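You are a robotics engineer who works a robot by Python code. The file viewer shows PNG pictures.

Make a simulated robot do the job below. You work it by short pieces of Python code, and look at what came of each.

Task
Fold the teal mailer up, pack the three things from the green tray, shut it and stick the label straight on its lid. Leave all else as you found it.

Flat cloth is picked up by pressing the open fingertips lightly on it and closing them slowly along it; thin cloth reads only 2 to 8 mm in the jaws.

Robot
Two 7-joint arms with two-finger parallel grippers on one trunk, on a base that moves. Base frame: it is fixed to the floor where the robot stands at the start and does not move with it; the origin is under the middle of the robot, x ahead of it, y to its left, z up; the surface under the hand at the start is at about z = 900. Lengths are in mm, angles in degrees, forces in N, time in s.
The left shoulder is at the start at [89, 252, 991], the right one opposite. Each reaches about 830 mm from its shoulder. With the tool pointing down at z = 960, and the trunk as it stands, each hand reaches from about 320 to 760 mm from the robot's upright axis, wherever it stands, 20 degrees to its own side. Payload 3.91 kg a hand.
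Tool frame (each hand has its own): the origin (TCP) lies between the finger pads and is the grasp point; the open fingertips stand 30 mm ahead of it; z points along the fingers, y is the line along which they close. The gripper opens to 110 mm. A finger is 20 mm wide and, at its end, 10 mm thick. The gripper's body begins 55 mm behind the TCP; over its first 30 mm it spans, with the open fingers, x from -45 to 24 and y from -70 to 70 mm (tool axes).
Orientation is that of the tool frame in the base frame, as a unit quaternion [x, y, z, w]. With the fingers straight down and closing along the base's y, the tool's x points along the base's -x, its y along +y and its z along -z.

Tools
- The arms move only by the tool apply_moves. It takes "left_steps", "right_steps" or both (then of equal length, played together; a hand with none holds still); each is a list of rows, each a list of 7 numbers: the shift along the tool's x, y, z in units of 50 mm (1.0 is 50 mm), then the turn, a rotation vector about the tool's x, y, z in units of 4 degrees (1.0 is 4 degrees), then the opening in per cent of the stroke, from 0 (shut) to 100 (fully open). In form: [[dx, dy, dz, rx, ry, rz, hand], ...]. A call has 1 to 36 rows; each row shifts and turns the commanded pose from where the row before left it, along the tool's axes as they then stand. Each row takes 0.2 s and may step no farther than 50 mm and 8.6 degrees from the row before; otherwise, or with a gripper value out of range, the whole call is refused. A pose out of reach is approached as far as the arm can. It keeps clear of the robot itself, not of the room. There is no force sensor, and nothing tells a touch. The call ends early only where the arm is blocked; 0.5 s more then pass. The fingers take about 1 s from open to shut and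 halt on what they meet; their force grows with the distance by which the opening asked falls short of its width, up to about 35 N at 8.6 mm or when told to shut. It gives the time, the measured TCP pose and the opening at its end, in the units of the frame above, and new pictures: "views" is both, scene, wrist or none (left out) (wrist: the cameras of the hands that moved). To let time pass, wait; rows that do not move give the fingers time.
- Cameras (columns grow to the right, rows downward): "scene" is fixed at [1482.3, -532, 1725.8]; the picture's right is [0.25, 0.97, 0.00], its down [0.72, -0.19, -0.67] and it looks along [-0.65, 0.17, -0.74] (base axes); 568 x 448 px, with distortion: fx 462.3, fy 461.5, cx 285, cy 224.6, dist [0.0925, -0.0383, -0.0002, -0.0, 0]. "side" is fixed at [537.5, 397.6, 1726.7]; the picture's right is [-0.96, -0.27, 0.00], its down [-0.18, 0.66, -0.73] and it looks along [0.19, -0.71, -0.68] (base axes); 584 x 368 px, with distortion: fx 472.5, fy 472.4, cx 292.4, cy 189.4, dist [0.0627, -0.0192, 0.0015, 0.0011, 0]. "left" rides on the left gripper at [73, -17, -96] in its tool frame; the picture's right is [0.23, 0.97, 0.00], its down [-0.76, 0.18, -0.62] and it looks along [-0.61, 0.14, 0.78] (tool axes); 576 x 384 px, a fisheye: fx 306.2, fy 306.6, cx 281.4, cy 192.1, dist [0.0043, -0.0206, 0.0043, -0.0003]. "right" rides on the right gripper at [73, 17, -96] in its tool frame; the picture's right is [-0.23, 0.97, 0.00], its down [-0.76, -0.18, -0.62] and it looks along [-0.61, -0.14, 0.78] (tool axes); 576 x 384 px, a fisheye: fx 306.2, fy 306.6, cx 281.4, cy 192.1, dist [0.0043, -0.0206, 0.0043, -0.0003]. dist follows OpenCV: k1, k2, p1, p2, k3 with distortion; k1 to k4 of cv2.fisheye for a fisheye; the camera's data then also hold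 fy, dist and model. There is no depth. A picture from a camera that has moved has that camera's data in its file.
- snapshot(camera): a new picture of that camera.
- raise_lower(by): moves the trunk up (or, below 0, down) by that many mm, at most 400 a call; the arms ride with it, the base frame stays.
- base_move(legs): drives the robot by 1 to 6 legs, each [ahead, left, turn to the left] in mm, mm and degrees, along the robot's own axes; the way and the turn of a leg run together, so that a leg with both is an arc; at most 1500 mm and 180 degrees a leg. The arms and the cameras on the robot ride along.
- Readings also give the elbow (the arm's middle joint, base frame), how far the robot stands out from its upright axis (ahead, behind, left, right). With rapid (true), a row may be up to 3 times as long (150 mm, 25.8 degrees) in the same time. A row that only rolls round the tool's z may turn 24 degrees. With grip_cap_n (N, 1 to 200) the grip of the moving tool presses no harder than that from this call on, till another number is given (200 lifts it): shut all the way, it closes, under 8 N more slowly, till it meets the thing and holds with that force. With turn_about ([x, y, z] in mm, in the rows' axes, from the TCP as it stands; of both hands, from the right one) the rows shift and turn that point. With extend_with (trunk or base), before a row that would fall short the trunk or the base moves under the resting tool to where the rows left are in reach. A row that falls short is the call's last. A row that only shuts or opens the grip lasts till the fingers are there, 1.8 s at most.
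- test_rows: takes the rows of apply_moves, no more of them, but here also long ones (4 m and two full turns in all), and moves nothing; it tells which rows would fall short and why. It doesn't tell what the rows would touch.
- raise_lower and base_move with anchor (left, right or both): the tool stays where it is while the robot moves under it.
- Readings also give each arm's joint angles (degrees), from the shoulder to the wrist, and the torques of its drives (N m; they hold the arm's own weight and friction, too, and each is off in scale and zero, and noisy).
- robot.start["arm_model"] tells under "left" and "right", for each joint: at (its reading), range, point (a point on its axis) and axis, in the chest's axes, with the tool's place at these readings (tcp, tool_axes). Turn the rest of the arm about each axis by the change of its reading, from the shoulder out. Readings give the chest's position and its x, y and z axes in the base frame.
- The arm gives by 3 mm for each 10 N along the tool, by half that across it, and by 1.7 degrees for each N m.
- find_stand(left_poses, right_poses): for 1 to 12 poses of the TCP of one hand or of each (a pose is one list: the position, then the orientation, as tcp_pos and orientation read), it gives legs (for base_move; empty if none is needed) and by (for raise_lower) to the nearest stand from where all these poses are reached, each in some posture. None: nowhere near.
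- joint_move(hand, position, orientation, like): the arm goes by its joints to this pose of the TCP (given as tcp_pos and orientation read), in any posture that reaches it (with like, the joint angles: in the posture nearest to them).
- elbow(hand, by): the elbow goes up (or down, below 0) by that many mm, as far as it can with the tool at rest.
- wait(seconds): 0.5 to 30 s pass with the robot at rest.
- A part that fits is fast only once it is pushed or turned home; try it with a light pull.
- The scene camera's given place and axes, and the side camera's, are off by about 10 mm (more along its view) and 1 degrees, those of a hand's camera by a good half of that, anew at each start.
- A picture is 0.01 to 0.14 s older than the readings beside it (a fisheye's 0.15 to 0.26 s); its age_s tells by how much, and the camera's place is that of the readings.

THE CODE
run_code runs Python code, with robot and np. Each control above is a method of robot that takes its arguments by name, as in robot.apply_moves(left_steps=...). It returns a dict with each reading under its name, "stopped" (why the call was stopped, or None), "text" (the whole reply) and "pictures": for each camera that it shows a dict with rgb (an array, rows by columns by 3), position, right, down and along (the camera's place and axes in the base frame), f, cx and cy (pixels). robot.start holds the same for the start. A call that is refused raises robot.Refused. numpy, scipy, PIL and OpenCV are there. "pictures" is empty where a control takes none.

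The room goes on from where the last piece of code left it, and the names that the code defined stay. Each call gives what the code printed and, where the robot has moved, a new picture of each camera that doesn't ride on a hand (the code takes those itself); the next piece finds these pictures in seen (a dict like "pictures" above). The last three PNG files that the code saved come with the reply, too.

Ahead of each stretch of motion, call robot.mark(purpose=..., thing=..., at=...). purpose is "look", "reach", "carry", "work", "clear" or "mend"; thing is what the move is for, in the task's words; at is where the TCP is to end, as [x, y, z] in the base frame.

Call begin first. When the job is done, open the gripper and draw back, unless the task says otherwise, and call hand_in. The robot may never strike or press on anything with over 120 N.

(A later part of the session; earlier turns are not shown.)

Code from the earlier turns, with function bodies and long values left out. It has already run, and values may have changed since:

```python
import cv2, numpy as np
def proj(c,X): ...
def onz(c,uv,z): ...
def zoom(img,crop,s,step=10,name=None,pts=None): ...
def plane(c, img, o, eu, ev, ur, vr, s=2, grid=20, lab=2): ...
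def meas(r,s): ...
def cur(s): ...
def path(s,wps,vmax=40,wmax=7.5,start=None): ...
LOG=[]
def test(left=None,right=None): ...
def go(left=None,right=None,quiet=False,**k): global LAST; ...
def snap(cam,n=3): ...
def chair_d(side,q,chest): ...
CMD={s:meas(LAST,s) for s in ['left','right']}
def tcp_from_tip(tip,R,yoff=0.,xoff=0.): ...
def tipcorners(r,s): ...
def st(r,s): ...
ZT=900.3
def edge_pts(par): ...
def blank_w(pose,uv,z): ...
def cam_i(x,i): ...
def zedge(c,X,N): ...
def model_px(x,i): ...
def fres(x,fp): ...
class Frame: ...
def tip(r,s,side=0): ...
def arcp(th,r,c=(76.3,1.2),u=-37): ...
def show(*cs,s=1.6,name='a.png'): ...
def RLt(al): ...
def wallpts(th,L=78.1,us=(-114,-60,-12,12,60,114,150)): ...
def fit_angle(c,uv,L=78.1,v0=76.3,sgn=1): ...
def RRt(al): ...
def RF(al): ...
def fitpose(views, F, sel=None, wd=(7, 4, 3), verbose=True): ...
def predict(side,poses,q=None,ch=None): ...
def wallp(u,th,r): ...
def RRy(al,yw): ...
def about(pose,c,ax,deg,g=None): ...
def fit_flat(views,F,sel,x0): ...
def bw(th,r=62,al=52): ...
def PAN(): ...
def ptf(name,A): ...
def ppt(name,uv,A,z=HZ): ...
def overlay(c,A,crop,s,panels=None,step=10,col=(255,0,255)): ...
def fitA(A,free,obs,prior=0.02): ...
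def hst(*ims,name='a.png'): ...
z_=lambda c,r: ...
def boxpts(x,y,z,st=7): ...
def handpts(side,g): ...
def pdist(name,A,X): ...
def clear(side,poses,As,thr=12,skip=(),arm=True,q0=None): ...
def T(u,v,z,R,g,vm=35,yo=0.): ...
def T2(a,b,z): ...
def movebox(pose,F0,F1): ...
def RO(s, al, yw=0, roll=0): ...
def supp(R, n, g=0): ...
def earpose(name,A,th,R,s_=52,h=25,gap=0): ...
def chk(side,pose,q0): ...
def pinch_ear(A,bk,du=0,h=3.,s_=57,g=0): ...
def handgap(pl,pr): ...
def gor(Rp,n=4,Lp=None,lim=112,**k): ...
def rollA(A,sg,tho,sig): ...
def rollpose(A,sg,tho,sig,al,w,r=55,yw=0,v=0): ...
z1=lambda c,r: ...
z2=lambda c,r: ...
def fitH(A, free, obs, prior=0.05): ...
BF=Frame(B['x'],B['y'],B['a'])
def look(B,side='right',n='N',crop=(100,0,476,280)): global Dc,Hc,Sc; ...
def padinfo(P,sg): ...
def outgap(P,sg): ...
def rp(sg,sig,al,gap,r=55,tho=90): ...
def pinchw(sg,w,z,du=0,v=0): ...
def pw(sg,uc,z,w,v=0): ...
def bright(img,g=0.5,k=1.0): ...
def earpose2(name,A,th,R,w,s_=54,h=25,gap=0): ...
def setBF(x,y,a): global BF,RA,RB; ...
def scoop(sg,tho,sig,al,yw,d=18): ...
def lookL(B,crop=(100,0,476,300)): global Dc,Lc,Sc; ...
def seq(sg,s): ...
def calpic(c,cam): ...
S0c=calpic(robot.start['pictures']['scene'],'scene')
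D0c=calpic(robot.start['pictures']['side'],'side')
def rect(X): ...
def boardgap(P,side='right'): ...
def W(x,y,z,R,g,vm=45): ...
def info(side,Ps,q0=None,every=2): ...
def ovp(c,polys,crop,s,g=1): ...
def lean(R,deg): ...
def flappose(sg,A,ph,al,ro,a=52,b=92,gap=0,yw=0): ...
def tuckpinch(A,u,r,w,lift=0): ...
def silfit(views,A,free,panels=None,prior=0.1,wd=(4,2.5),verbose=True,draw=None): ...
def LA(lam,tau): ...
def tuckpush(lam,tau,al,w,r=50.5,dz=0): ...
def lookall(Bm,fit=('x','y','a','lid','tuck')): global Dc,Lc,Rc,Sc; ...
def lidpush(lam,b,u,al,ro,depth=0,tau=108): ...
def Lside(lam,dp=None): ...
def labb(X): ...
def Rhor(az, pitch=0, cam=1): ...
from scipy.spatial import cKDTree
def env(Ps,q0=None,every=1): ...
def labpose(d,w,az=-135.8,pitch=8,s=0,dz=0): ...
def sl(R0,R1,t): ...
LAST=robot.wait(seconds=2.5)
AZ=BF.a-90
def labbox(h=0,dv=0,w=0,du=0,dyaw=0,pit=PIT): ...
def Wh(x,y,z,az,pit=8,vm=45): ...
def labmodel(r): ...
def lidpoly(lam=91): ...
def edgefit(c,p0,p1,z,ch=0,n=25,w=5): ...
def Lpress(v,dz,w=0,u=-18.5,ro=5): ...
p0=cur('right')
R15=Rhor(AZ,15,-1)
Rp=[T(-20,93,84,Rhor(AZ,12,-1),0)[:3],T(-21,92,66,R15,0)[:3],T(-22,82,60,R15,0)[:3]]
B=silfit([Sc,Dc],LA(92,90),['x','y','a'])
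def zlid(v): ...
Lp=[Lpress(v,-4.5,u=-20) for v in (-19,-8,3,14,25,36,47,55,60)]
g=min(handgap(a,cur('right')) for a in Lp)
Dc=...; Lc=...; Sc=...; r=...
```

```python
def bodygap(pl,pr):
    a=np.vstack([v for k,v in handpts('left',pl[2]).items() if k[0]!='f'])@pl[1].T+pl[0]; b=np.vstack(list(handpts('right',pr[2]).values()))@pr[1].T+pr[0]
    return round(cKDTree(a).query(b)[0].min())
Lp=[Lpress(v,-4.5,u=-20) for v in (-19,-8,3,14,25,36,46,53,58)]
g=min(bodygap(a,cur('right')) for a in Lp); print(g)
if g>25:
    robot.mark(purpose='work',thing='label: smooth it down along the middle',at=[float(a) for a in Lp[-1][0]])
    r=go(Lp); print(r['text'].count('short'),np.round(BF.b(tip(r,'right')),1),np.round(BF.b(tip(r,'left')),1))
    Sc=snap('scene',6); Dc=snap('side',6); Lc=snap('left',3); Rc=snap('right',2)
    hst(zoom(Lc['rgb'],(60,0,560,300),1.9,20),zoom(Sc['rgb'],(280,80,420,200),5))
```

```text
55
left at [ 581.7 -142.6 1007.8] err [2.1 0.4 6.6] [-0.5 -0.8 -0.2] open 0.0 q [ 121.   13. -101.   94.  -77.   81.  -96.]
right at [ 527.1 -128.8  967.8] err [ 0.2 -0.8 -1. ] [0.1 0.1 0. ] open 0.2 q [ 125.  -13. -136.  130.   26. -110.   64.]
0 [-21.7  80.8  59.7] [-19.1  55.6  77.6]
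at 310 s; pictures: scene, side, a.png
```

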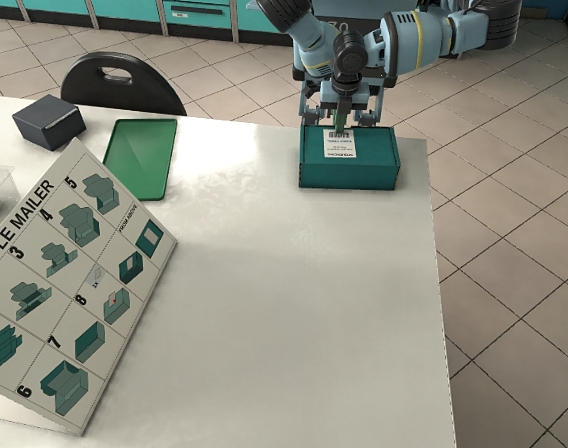

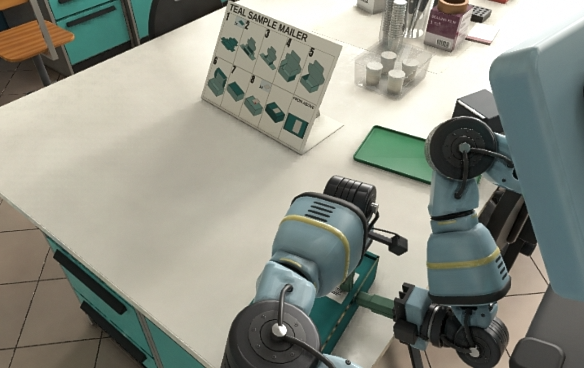

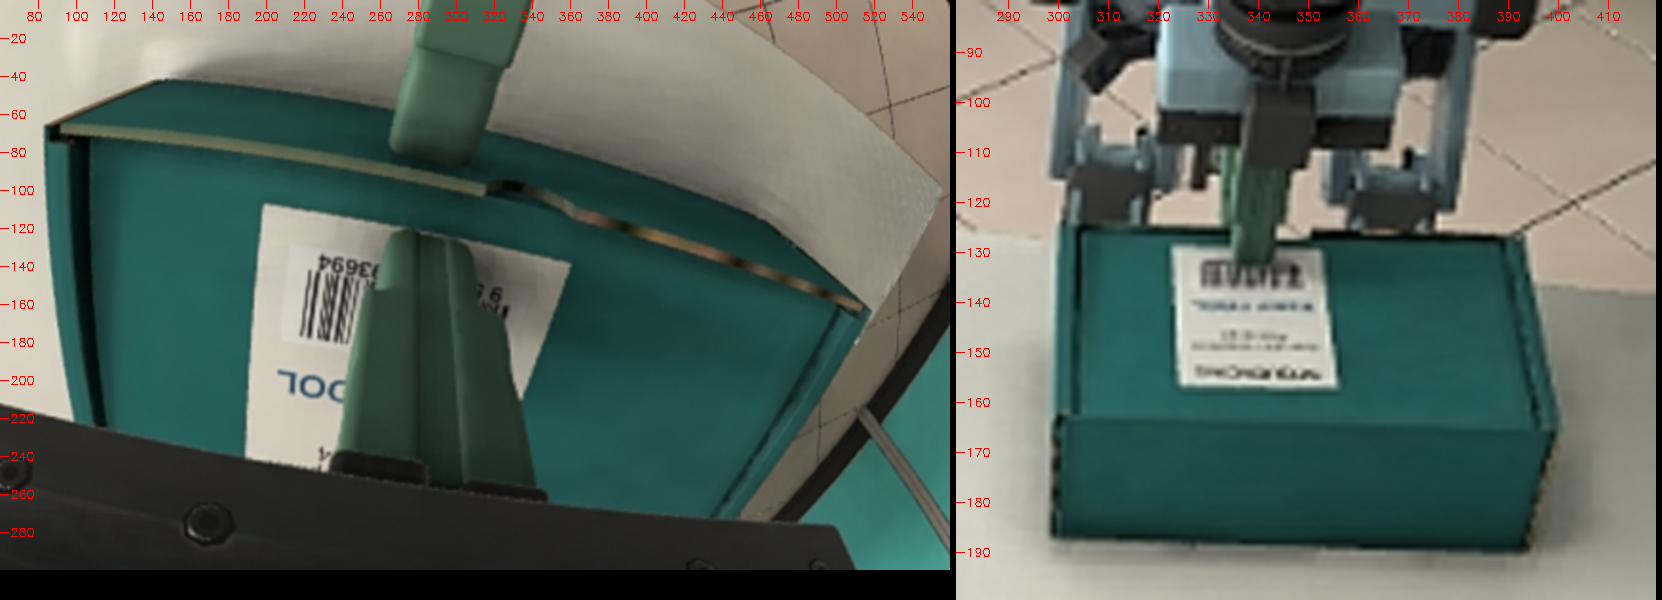

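```python
def Lp2(v,dz,w,ro):
    vc=v-10*np.sign(ro); return T(-20.3,v,80-0.04*(vc+37)+dz+10*abs(np.sin(np.radians(ro))),RO(1,0,0,ro),w)[:3]
La=[Lp2(54,8,10,5),Lp2(20,14,34,5),Lp2(-15,13,50,5),Lp2(-33,7,50,5)]
Lp=[Lp2(-35,0,50,5),Lp2(-35,-5,50,5)]+[Lp2(v,-5,50,ro) for v,ro in ((-24,5),(-11,5),(2,4),(15,3),(28,1),(39,-2),(48,-4),(55,-5))]
g=min(bodygap(a,cur('right')) for a in La+Lp); print(g)
if g>25:
    robot.mark(purpose='work',thing='label: smooth its edges down',at=[float(a) for a in Lp[-1][0]])
    r=go(La+Lp); print(r['text'].count('short'),np.round(BF.b(tip(r,'right')),1),np.round(BF.b(tip(r,'left')),1))
    Sc=snap('scene',6); Dc=snap('side',6); Lc=snap('left',3); Rc=snap('right',2)
    hst(zoom(Lc['rgb'],(60,0,560,300),1.9,20),zoom(Sc['rgb'],(280,80,420,200),5))
```

```text
35
left at [ 578.4 -141.9 1008.1] err [1.  0.8 6.1] [-0.  -0.6  0. ] open 49.7 q [ 123.   13. -103.  101.  -86.   78.  -88.]
right at [ 526.4 -129.7  969.6] err [-0.5 -1.7  0.8] [ 0.2 -0.2  0.2] open 0.2 q [ 125.  -13. -137.  130.   26. -110.   64.]
0 [-22.6  81.2  61.6] [-19.2  53.9  77.9]
at 313 s; pictures: scene, side, a.png
```

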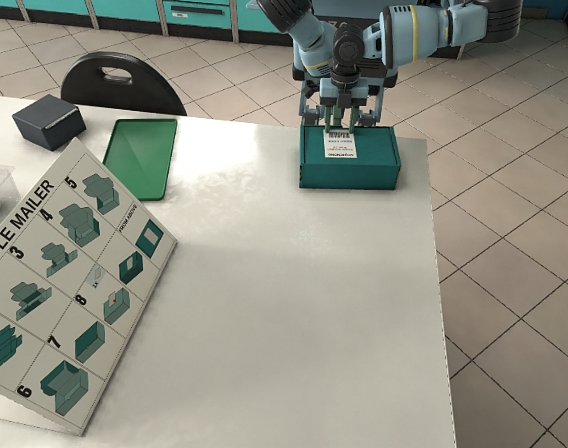

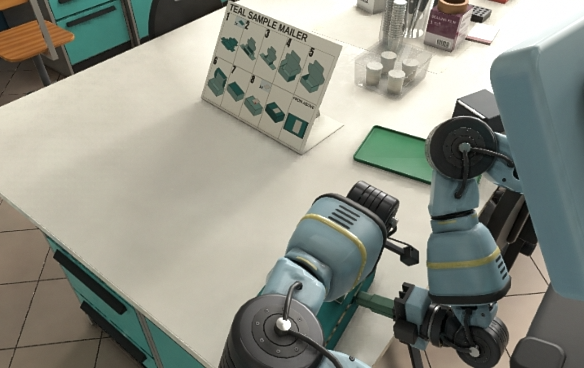

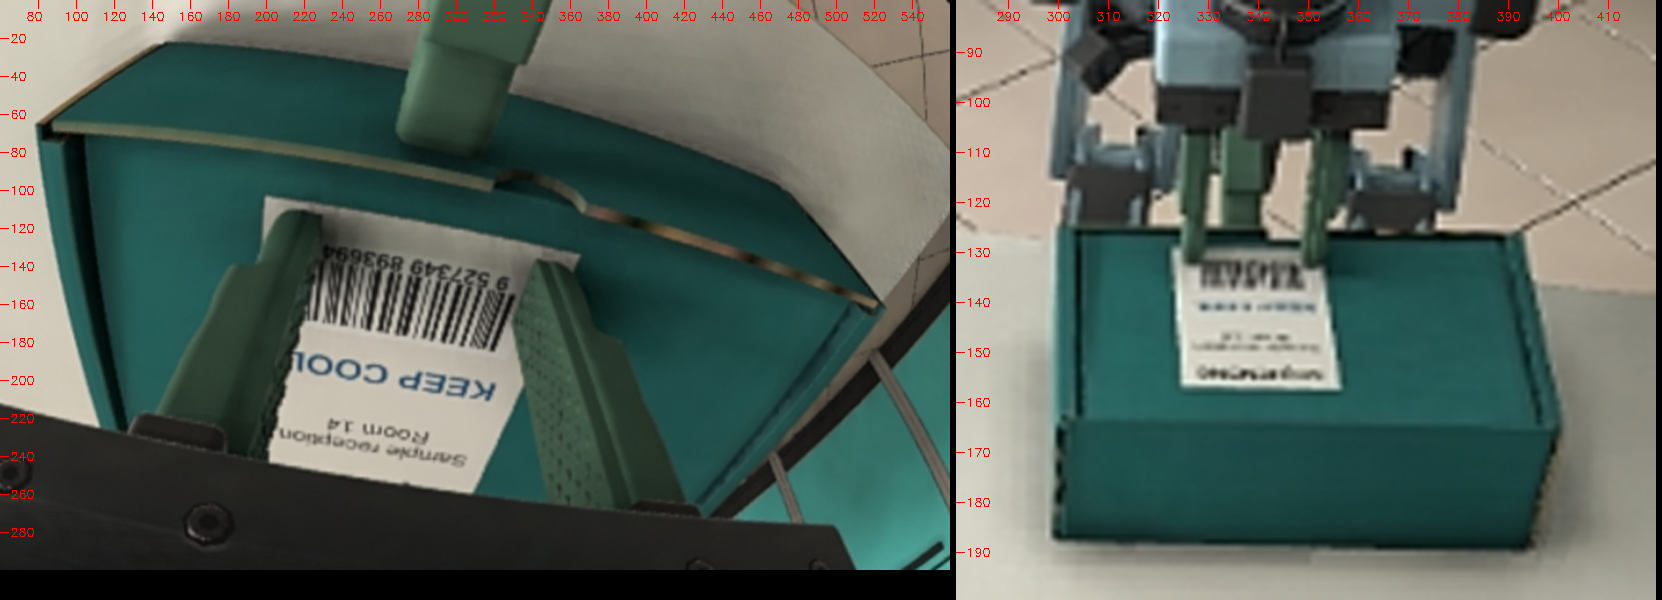

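```python
p0=cur('left')
Lp=[(p0[0]+[0,0,10],p0[1],50),(p0[0]+[0,0,30]+BF.u*6,p0[1],50)]; Lp+=path('left',[T(60,45,170,RO(1,4),70,40),T(190,30,230,RO(1,6),90,40)],start=Lp[-1])
Rp=[T(-27,87,63,Rhor(AZ,20,-1),0)[:3],T(-50,92,72,Rhor(AZ,26,-1),0)[:3]]; Rp+=path('right',[T(-125,98,115,Rhor(AZ,40,-1),20,40),T(-235,80,200,Rhor(AZ,62,-1),90,40)],start=Rp[-1])
print(len(Lp),len(Rp),[bodygap(Lp[min(i,len(Lp)-1)],Rp[min(i,len(Rp)-1)]) for i in range(max(len(Lp),len(Rp)))]); clear('right',Rp,LA(92,90),thr=6); qs=env(Rp,every=2)
rt=test(Lp,Rp)
```

```text
9 9 [35, 35, 47, 89, 134, 179, 227, 280, 335]
0 [('f-', 'front', 5)]
2 [('joint', 4, 2)]
3 [('joint', 4, -1)]
4 [('joint', 4, -3)]
5 [('joint', 4, -3)]
6 [('joint', 4, 0)]
7 [('joint', 1, 0)]
8 [('joint', 1, -4)]
0 [ 127  -10 -134  132   29 -106   62] mg 9 chair 363 table 39 tray 354 disp 597 board 467 elb [ 441 -271 1263]
2 [ 136    3 -131  142   34  -93   56] mg 2 chair 357 table 75 tray 319 disp 552 board 445 elb [ 406 -341 1315]
4 [ 146   19 -131  147   41  -77   45] mg -3 chair 350 table 100 tray 293 disp 509 board 452 elb [ 337 -410 1364]
6 [ 162   35 -135  144   63  -57   19] mg 0 chair 348 table 133 tray 288 disp 468 board 412 elb [ 232 -459 1403]
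8 [ 174   43 -142  133   94  -52  -17] mg -4 chair 341 table 174 tray 274 disp 439 board 369 elb [ 162 -473 1412]
right hand would fall short: row 4, 5, 6, 7, 8, 9 (row 4: joint 4 at its end (1 is at the shoulder); short by 15.0 mm and 2.0 degrees; another posture of the arm reaches the last pose; with extend_with the robot looks for a place from which the rows are in reach)
at 313 s; pictures: scene, side
```

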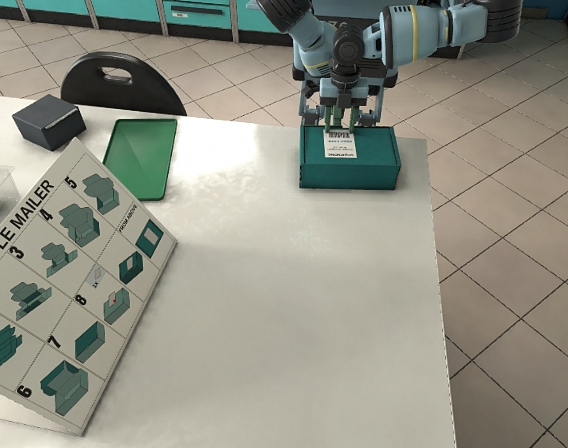

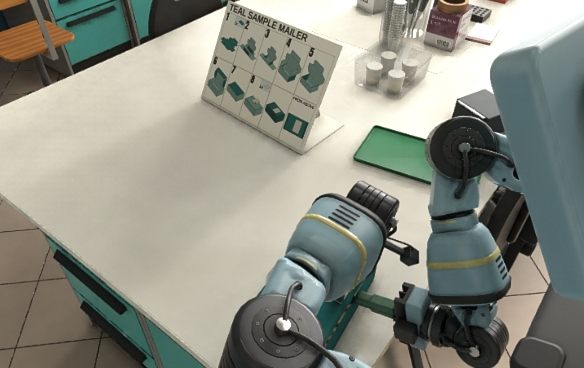

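```python
Rp=[T(-24,87,64,Rhor(AZ,20,-1),0)[:3],T(-34,89,84,Rhor(AZ,26,-1),0)[:3],T(-52,84,108,Rhor(AZ,33,-1),0)[:3]]; Rp+=path('right',[T(-130,35,150,Rhor(AZ,52,-1),30,40),T(-245,-10,200,Rhor(AZ,75,-1),90,40)],start=Rp[-1])
gs=[bodygap(Lp[min(i,len(Lp)-1)],Rp[min(i,len(Rp)-1)]) for i in range(max(len(Lp),len(Rp)))]; print(len(Lp),len(Rp),gs); clear('right',Rp,LA(92,90),thr=6); qs=env(Rp,every=2)
rt=test(Lp,Rp)
if 'every row is in reach' in rt['text'] and min(gs)>20:
    robot.mark(purpose='clear',thing='teal mailer with its label',at=[float(a) for a in Rp[-1][0]])
    r=go(Lp,Rp); print(r['text'].count('short'))
    Sc=snap('scene',8); Dc=snap('side',8); Lc=snap('left',3); Rc=snap('right',3)
    hst(zoom(Sc['rgb'],(280,100,420,205),6),zoom(Dc['rgb'],(220,205,400,368),4.5))
    hst(zoom(Lc['rgb'],(0,0,576,330),1.6,0),zoom(Rc['rgb'],(0,0,576,330),1.6,0),name='b.png')
```

```text
9 10 [34, 23, 11, 46, 87, 131, 190, 251, 308, 339]
0 [('f-', 'front', 5)]
2 [('joint', 4, 5)]
3 [('joint', 4, 6)]
0 [ 127  -10 -133  132   30 -106   61] mg 9 chair 363 table 40 tray 357 disp 600 board 468 elb [ 441 -270 1263]
2 [ 138    4 -124  139   41  -89   50] mg 5 chair 359 table 100 tray 349 disp 576 board 453 elb [ 399 -342 1330]
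4 [ 147   22 -124  135   55  -68   29] mg 9 chair 348 table 122 tray 324 disp 529 board 435 elb [ 327 -419 1366]
6 [ 154   32 -127  125   78  -56    0] mg 16 chair 342 table 145 tray 311 disp 489 board 379 elb [ 271 -456 1380]
8 [ 155   37 -128  112  101  -61  -29] mg 15 chair 333 table 170 tray 281 disp 455 board 321 elb [ 246 -475 1373]
9 [ 154   38 -127  103  109  -67  -41] mg 16 chair 329 table 186 tray 268 disp 442 board 291 elb [ 245 -480 1367]
every row is in reach
at 313 s; pictures: scene, side
```

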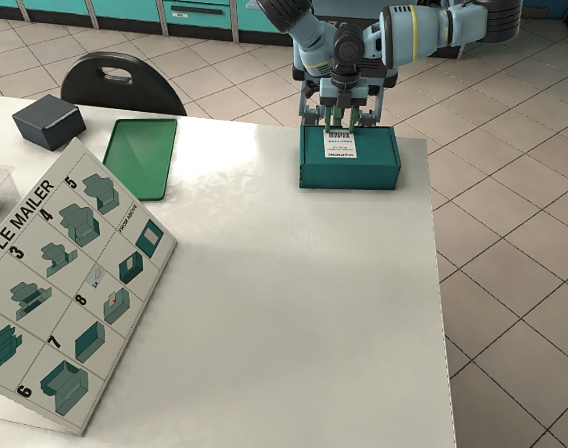

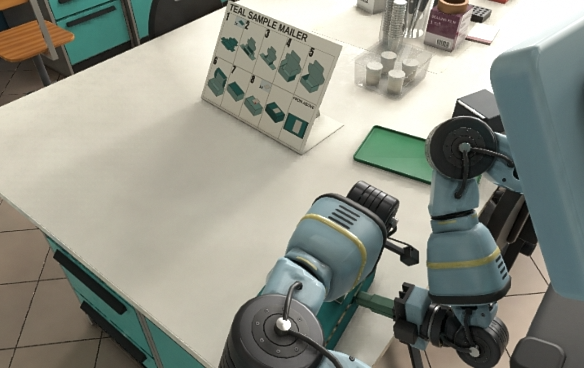

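```python
Rq=[cur('right')]*2+Rp
gs=[bodygap(Lp[min(i,len(Lp)-1)],Rq[min(i,len(Rq)-1)]) for i in range(max(len(Lp),len(Rq)))]; print(gs)
if min(gs)>20:
    robot.mark(purpose='clear',thing='teal mailer with its label',at=[float(a) for a in Rq[-1][0]])
    r=go(Lp,Rq); print(r['text'].count('short'))
    Sc=snap('scene',8); Dc=snap('side',8); Lc=snap('left',3); Rc=snap('right',3)
    hst(zoom(Sc['rgb'],(280,100,420,205),6),zoom(Dc['rgb'],(220,205,400,368),4.5))
    hst(zoom(Lc['rgb'],(0,0,576,330),1.6,0),zoom(Rc['rgb'],(0,0,576,330),1.6,0),name='b.png')
```

```text
[45, 64, 79, 77, 84, 114, 157, 202, 256, 280, 308, 339]
left at [ 664.7   54.1 1161.4] err [-0.6  0.3  1.3] [ 0.2  0.1 -0.1] open 90.1 q [ 135.   48.  -93.  107.  -68.   94. -114.]
right at [ 570.8 -377.8 1132.1] err [ 0.8 -2.8  2.8] [ 0.3 -0.2  0. ] open 89.9 q [ 147.   42. -117.  103.  104.  -74.  -40.]
0
at 316 s; pictures: scene, side, a.png, b.png
```

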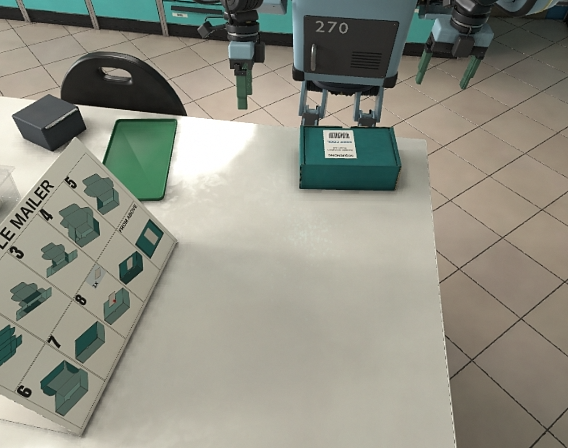

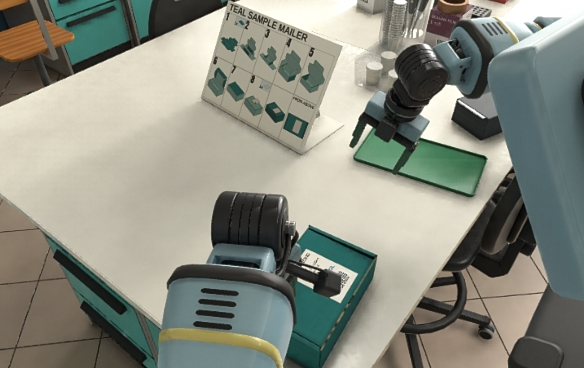

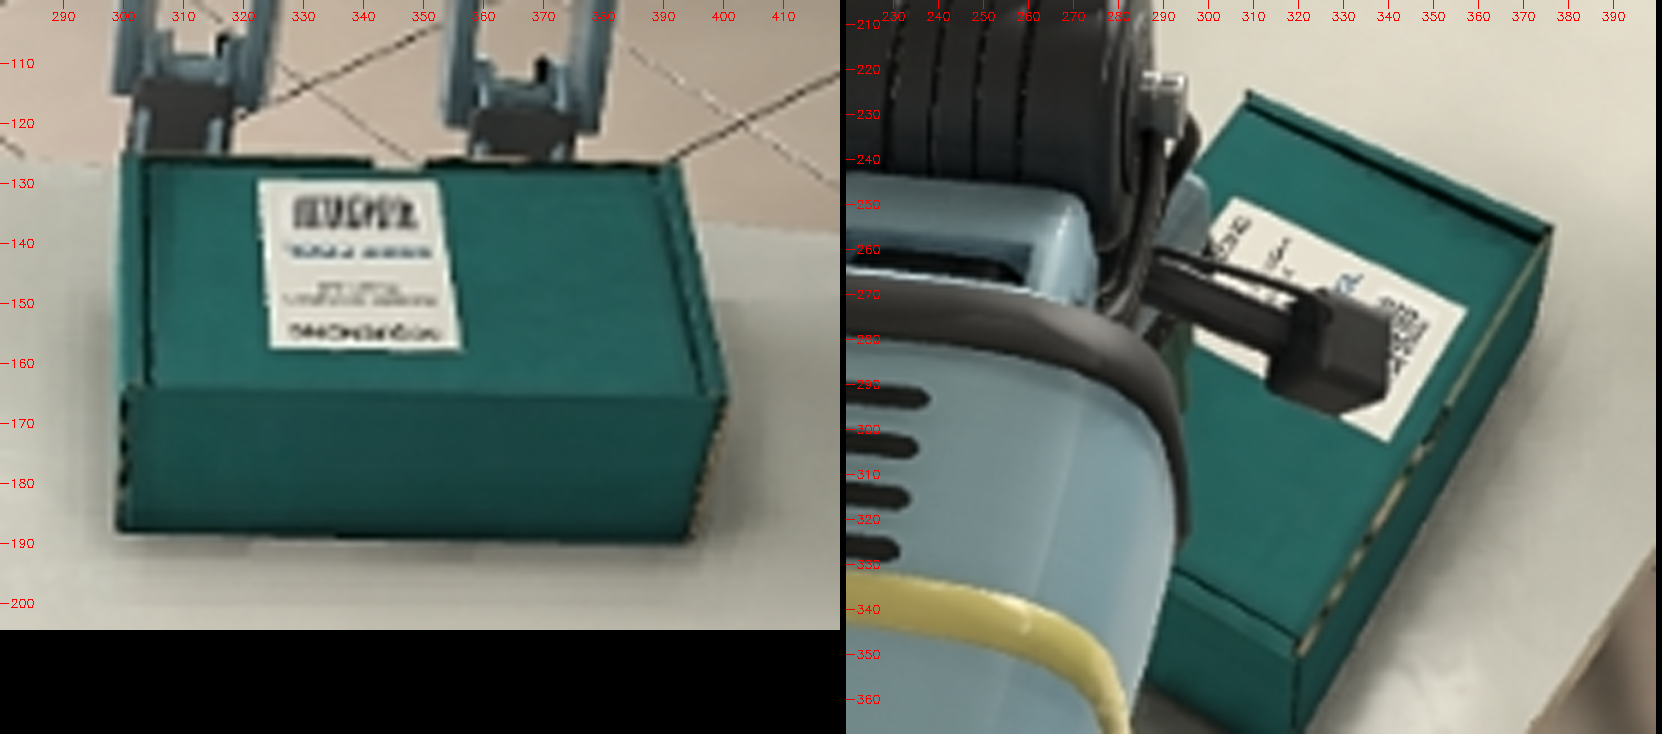

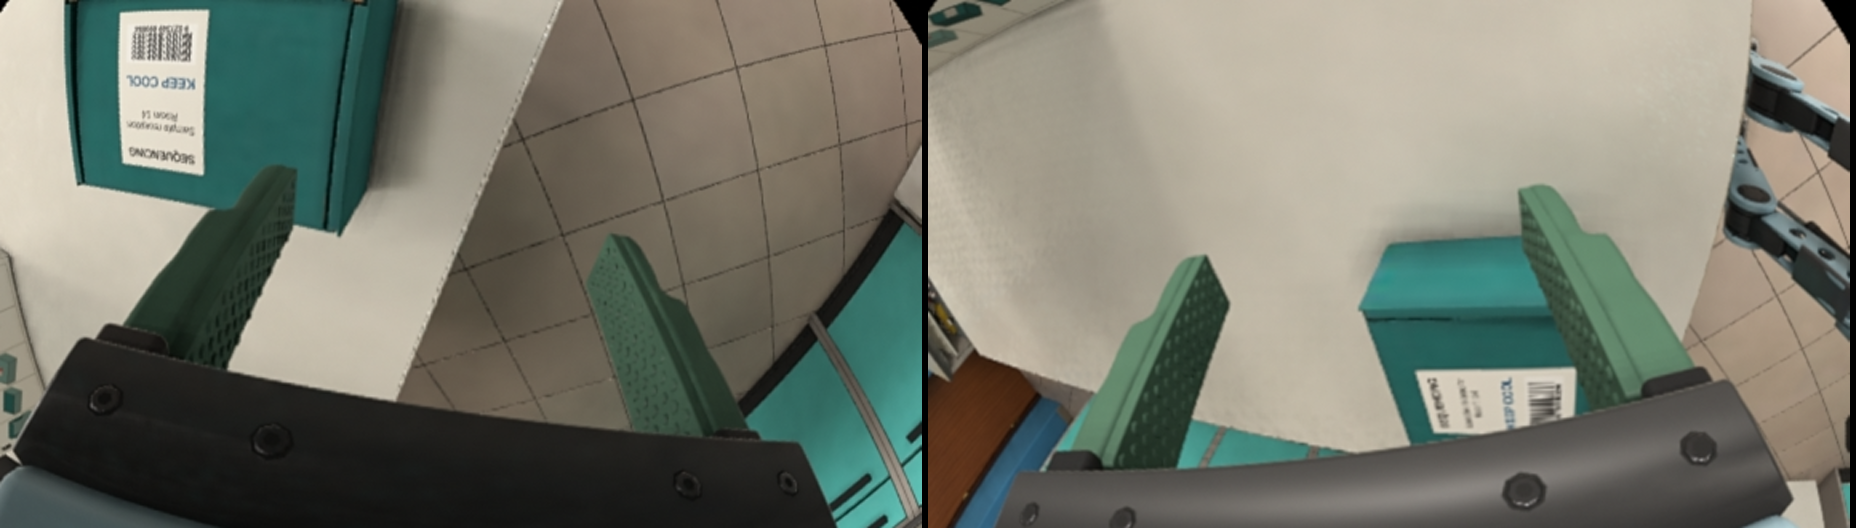

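```python
Sa,Da,La_=Sc,Dc,Lc
LAST=robot.wait(seconds=15)
Sc=snap('scene',8); Dc=snap('side',8); Lc=snap('left',4)
B=silfit([Sc,Dc],LA(92,90),['x','y','a']); setBF(B['x'],B['y'],B['a'])
d=np.abs(Sc['rgb'].astype(float)-Sa['rgb'])[120:195,295:405]; print('change on the box, max/mean',d.max(),round(d.mean(),2))
print('label right side',edgefit(Lc,(74,8),(76.5,101),ZT+79,w=3),'left side',edgefit(Lc,(130.5,6),(127,109),ZT+79,w=3),'far edge',edgefit(Lc,(76.5,101),(127,109),ZT+81,w=3))
print('lid back edge',edgefit(Lc,(52,115),(125,129),ZT+81.5,w=3))
hst(plane(Lc,Lc['rgb'],BF.w(0,0,79.5),-BF.u,-BF.v,(-135,135),(-90,90),s=3,grid=0),zoom(Dc['rgb'],(290,215,390,368),3.6))
hst(cv2.resize(S0c['rgb'],None,fx=1.5,fy=1.5),cv2.resize(Sc['rgb'],None,fx=1.5,fy=1.5),name='b.png')
hst(cv2.resize(D0c['rgb'],None,fx=1.5,fy=1.5),cv2.resize(Dc['rgb'],None,fx=1.5,fy=1.5),name='c.png')
```

```text
{'x': 641.7, 'y': -139.9, 'a': 74.2} [302, 138] rms px 1.05
change on the box, max/mean 49.0 1.26
label right side (array([-59.8,   7.8]), np.float64(-1.38), 24, np.float64(0.11)) left side (array([17.3,  5.4]), np.float64(-0.85), 22, np.float64(0.06)) far edge (array([-22. , -51.1]), np.float64(0.27), 22, np.float64(0.09))
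lid back edge (array([-44.9, -75.6]), np.float64(0.03), 24, np.float64(0.1))
at 331 s; pictures: scene, side, a.png, b.png, c.png
```

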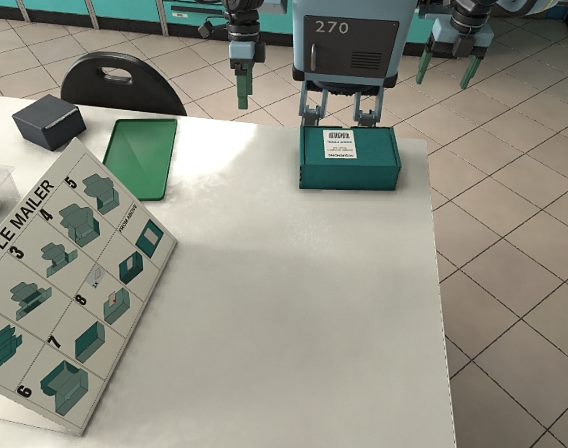

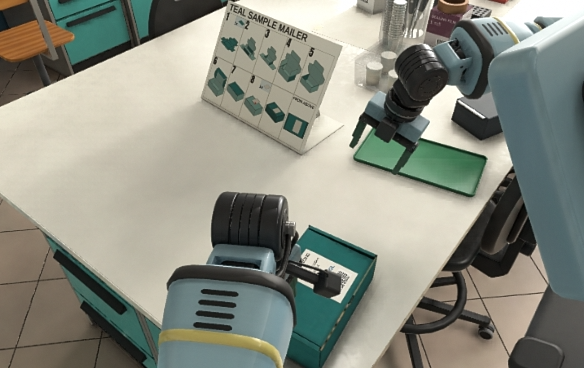

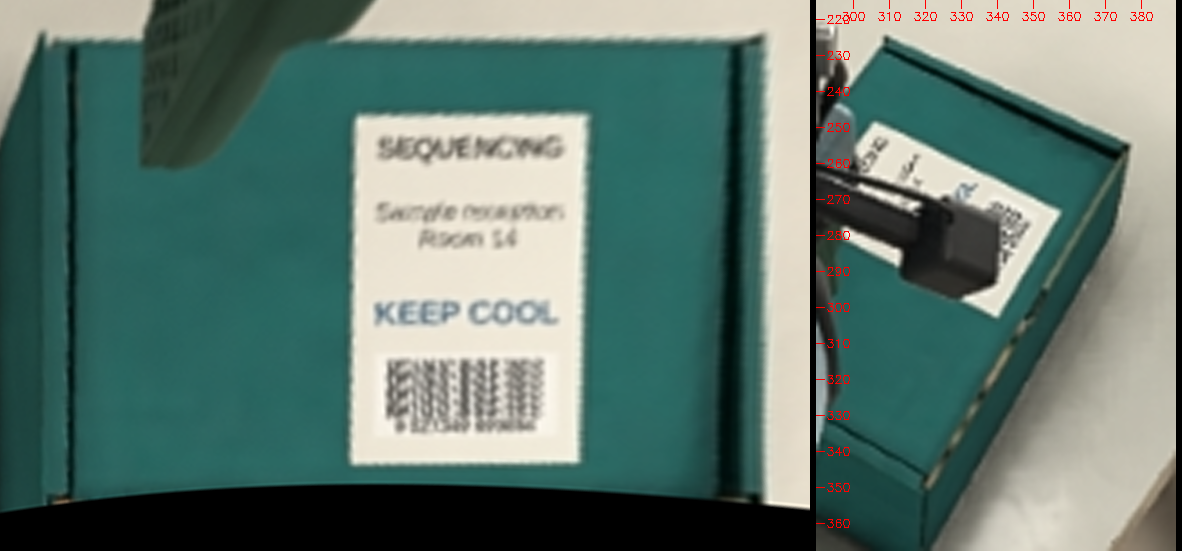

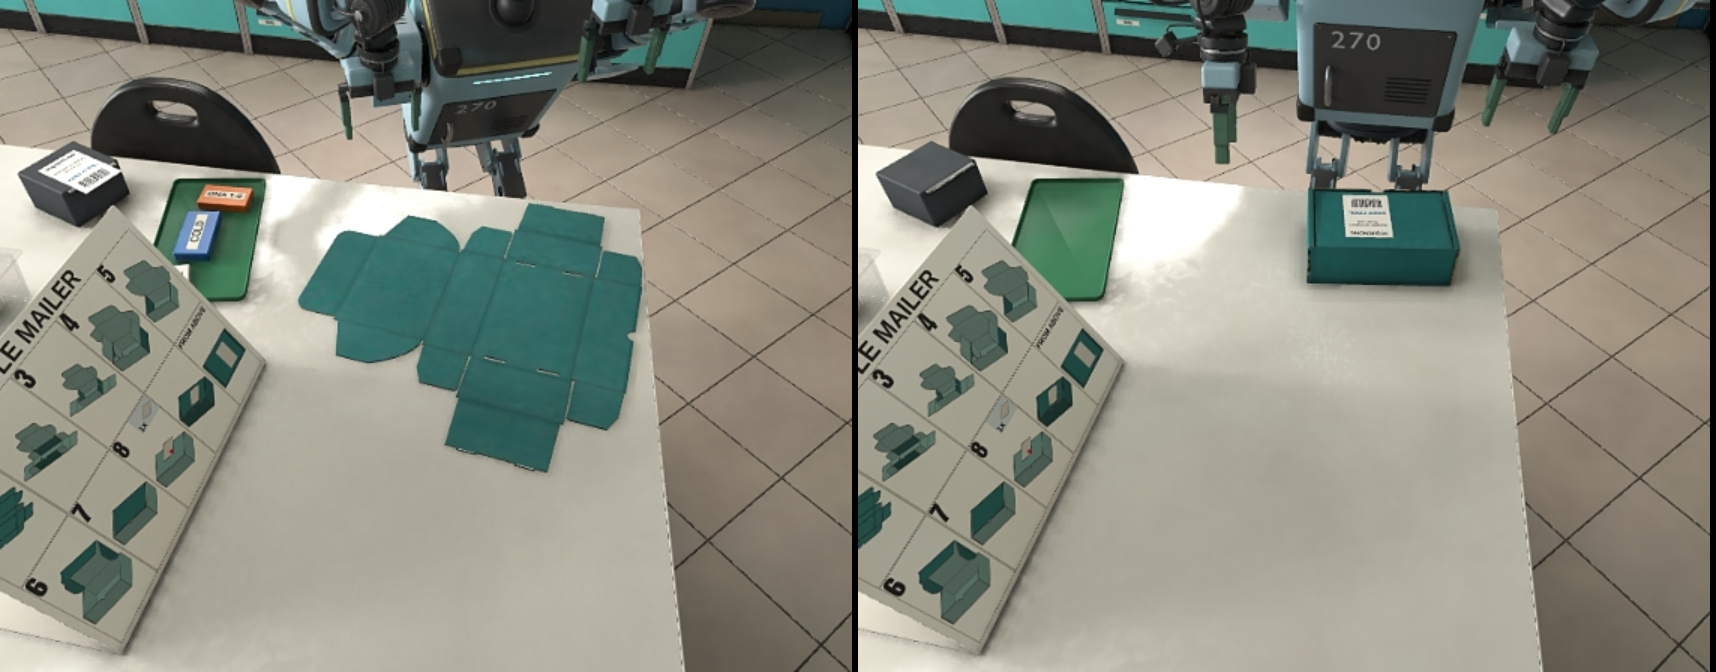

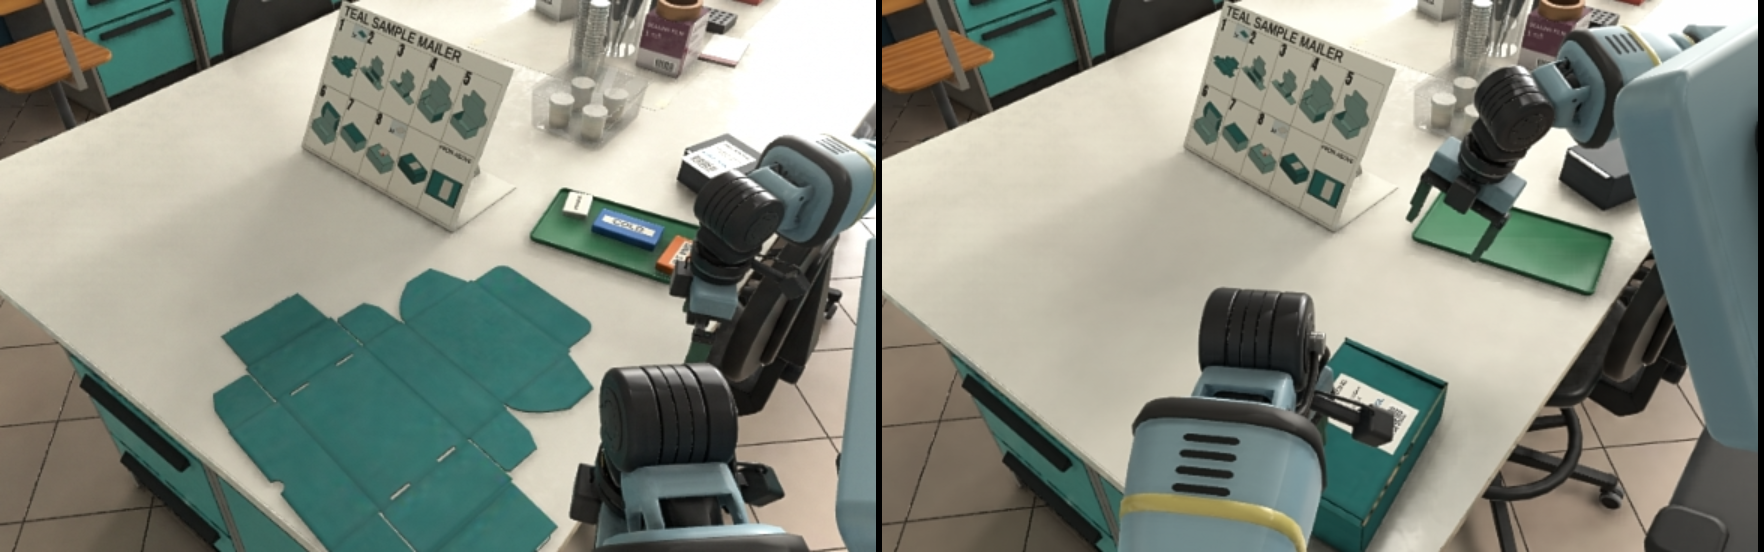

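```python
def shift(a,b,box):
    x0,y0,x1,y1=box; f=lambda im:cv2.GaussianBlur(im[y0:y1,x0:x1,0].astype(np.float32),(0,0),0.8)
    w=np.eye(2,3,dtype=np.float32); _,w=cv2.findTransformECC(f(a),f(b),w,cv2.MOTION_TRANSLATION,(3,100,1e-6),None,1); return np.round(w[:,2],2)
X=BF.w(-20,45,78); print('px per mm of lift: scene',np.round(proj(Sc,(X+[0,0,1])[None])-proj(Sc,X[None]),2),'side',np.round(proj(Dc,(X+[0,0,1])[None])-proj(Dc,X[None]),2))
def cmp(S1,S2,D1,D2): print('scene label front',shift(S1['rgb'],S2['rgb'],(318,128,358,146)),'box foot',shift(S1['rgb'],S2['rgb'],(292,172,312,196)),'side label corner',shift(D1['rgb'],D2['rgb'],(343,262,362,290)))
cmp(Sa,Sc,Da,Dc); Sb,Db=Sc,Dc
LAST=robot.wait(seconds=25); Sc=snap('scene',8); Dc=snap('side',8)
cmp(Sb,Sc,Db,Dc)
hst(*[zoom(bright(x['rgb'],.7),(335,240,385,320),9,0) for x in (Da,Db,Dc)])
```

```text
px per mm of lift: scene [[ 0.04 -0.32]] side [[ 0.04 -0.32]]
scene label front [0.   0.01] box foot [0.02 0.03] side label corner [-0. -0.]
scene label front [ 0. -0.] box foot [-0.01 -0.01] side label corner [-0.02  0.01]
at 356 s; pictures: scene, side, a.png
```

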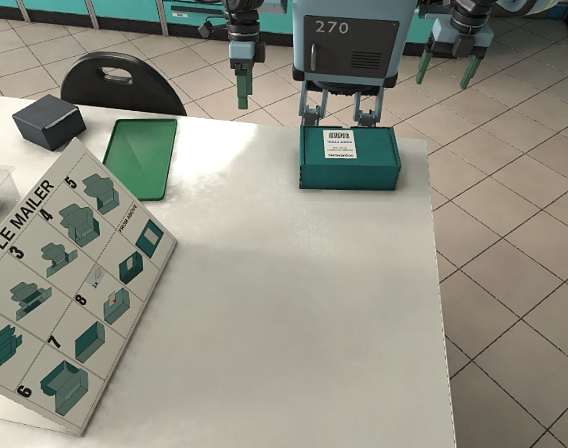

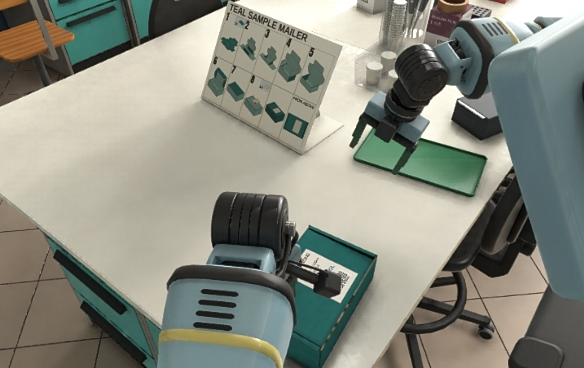

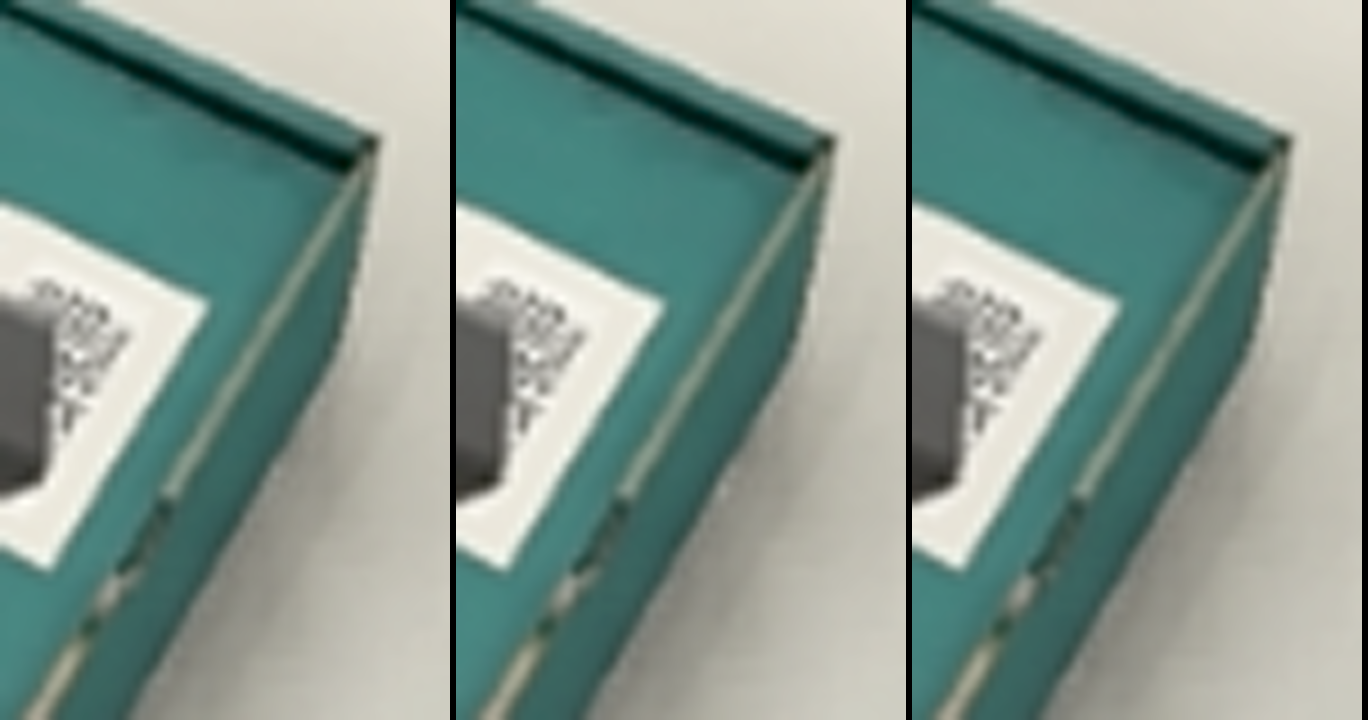

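Request:
hand_in()

```text
Handed in.
```

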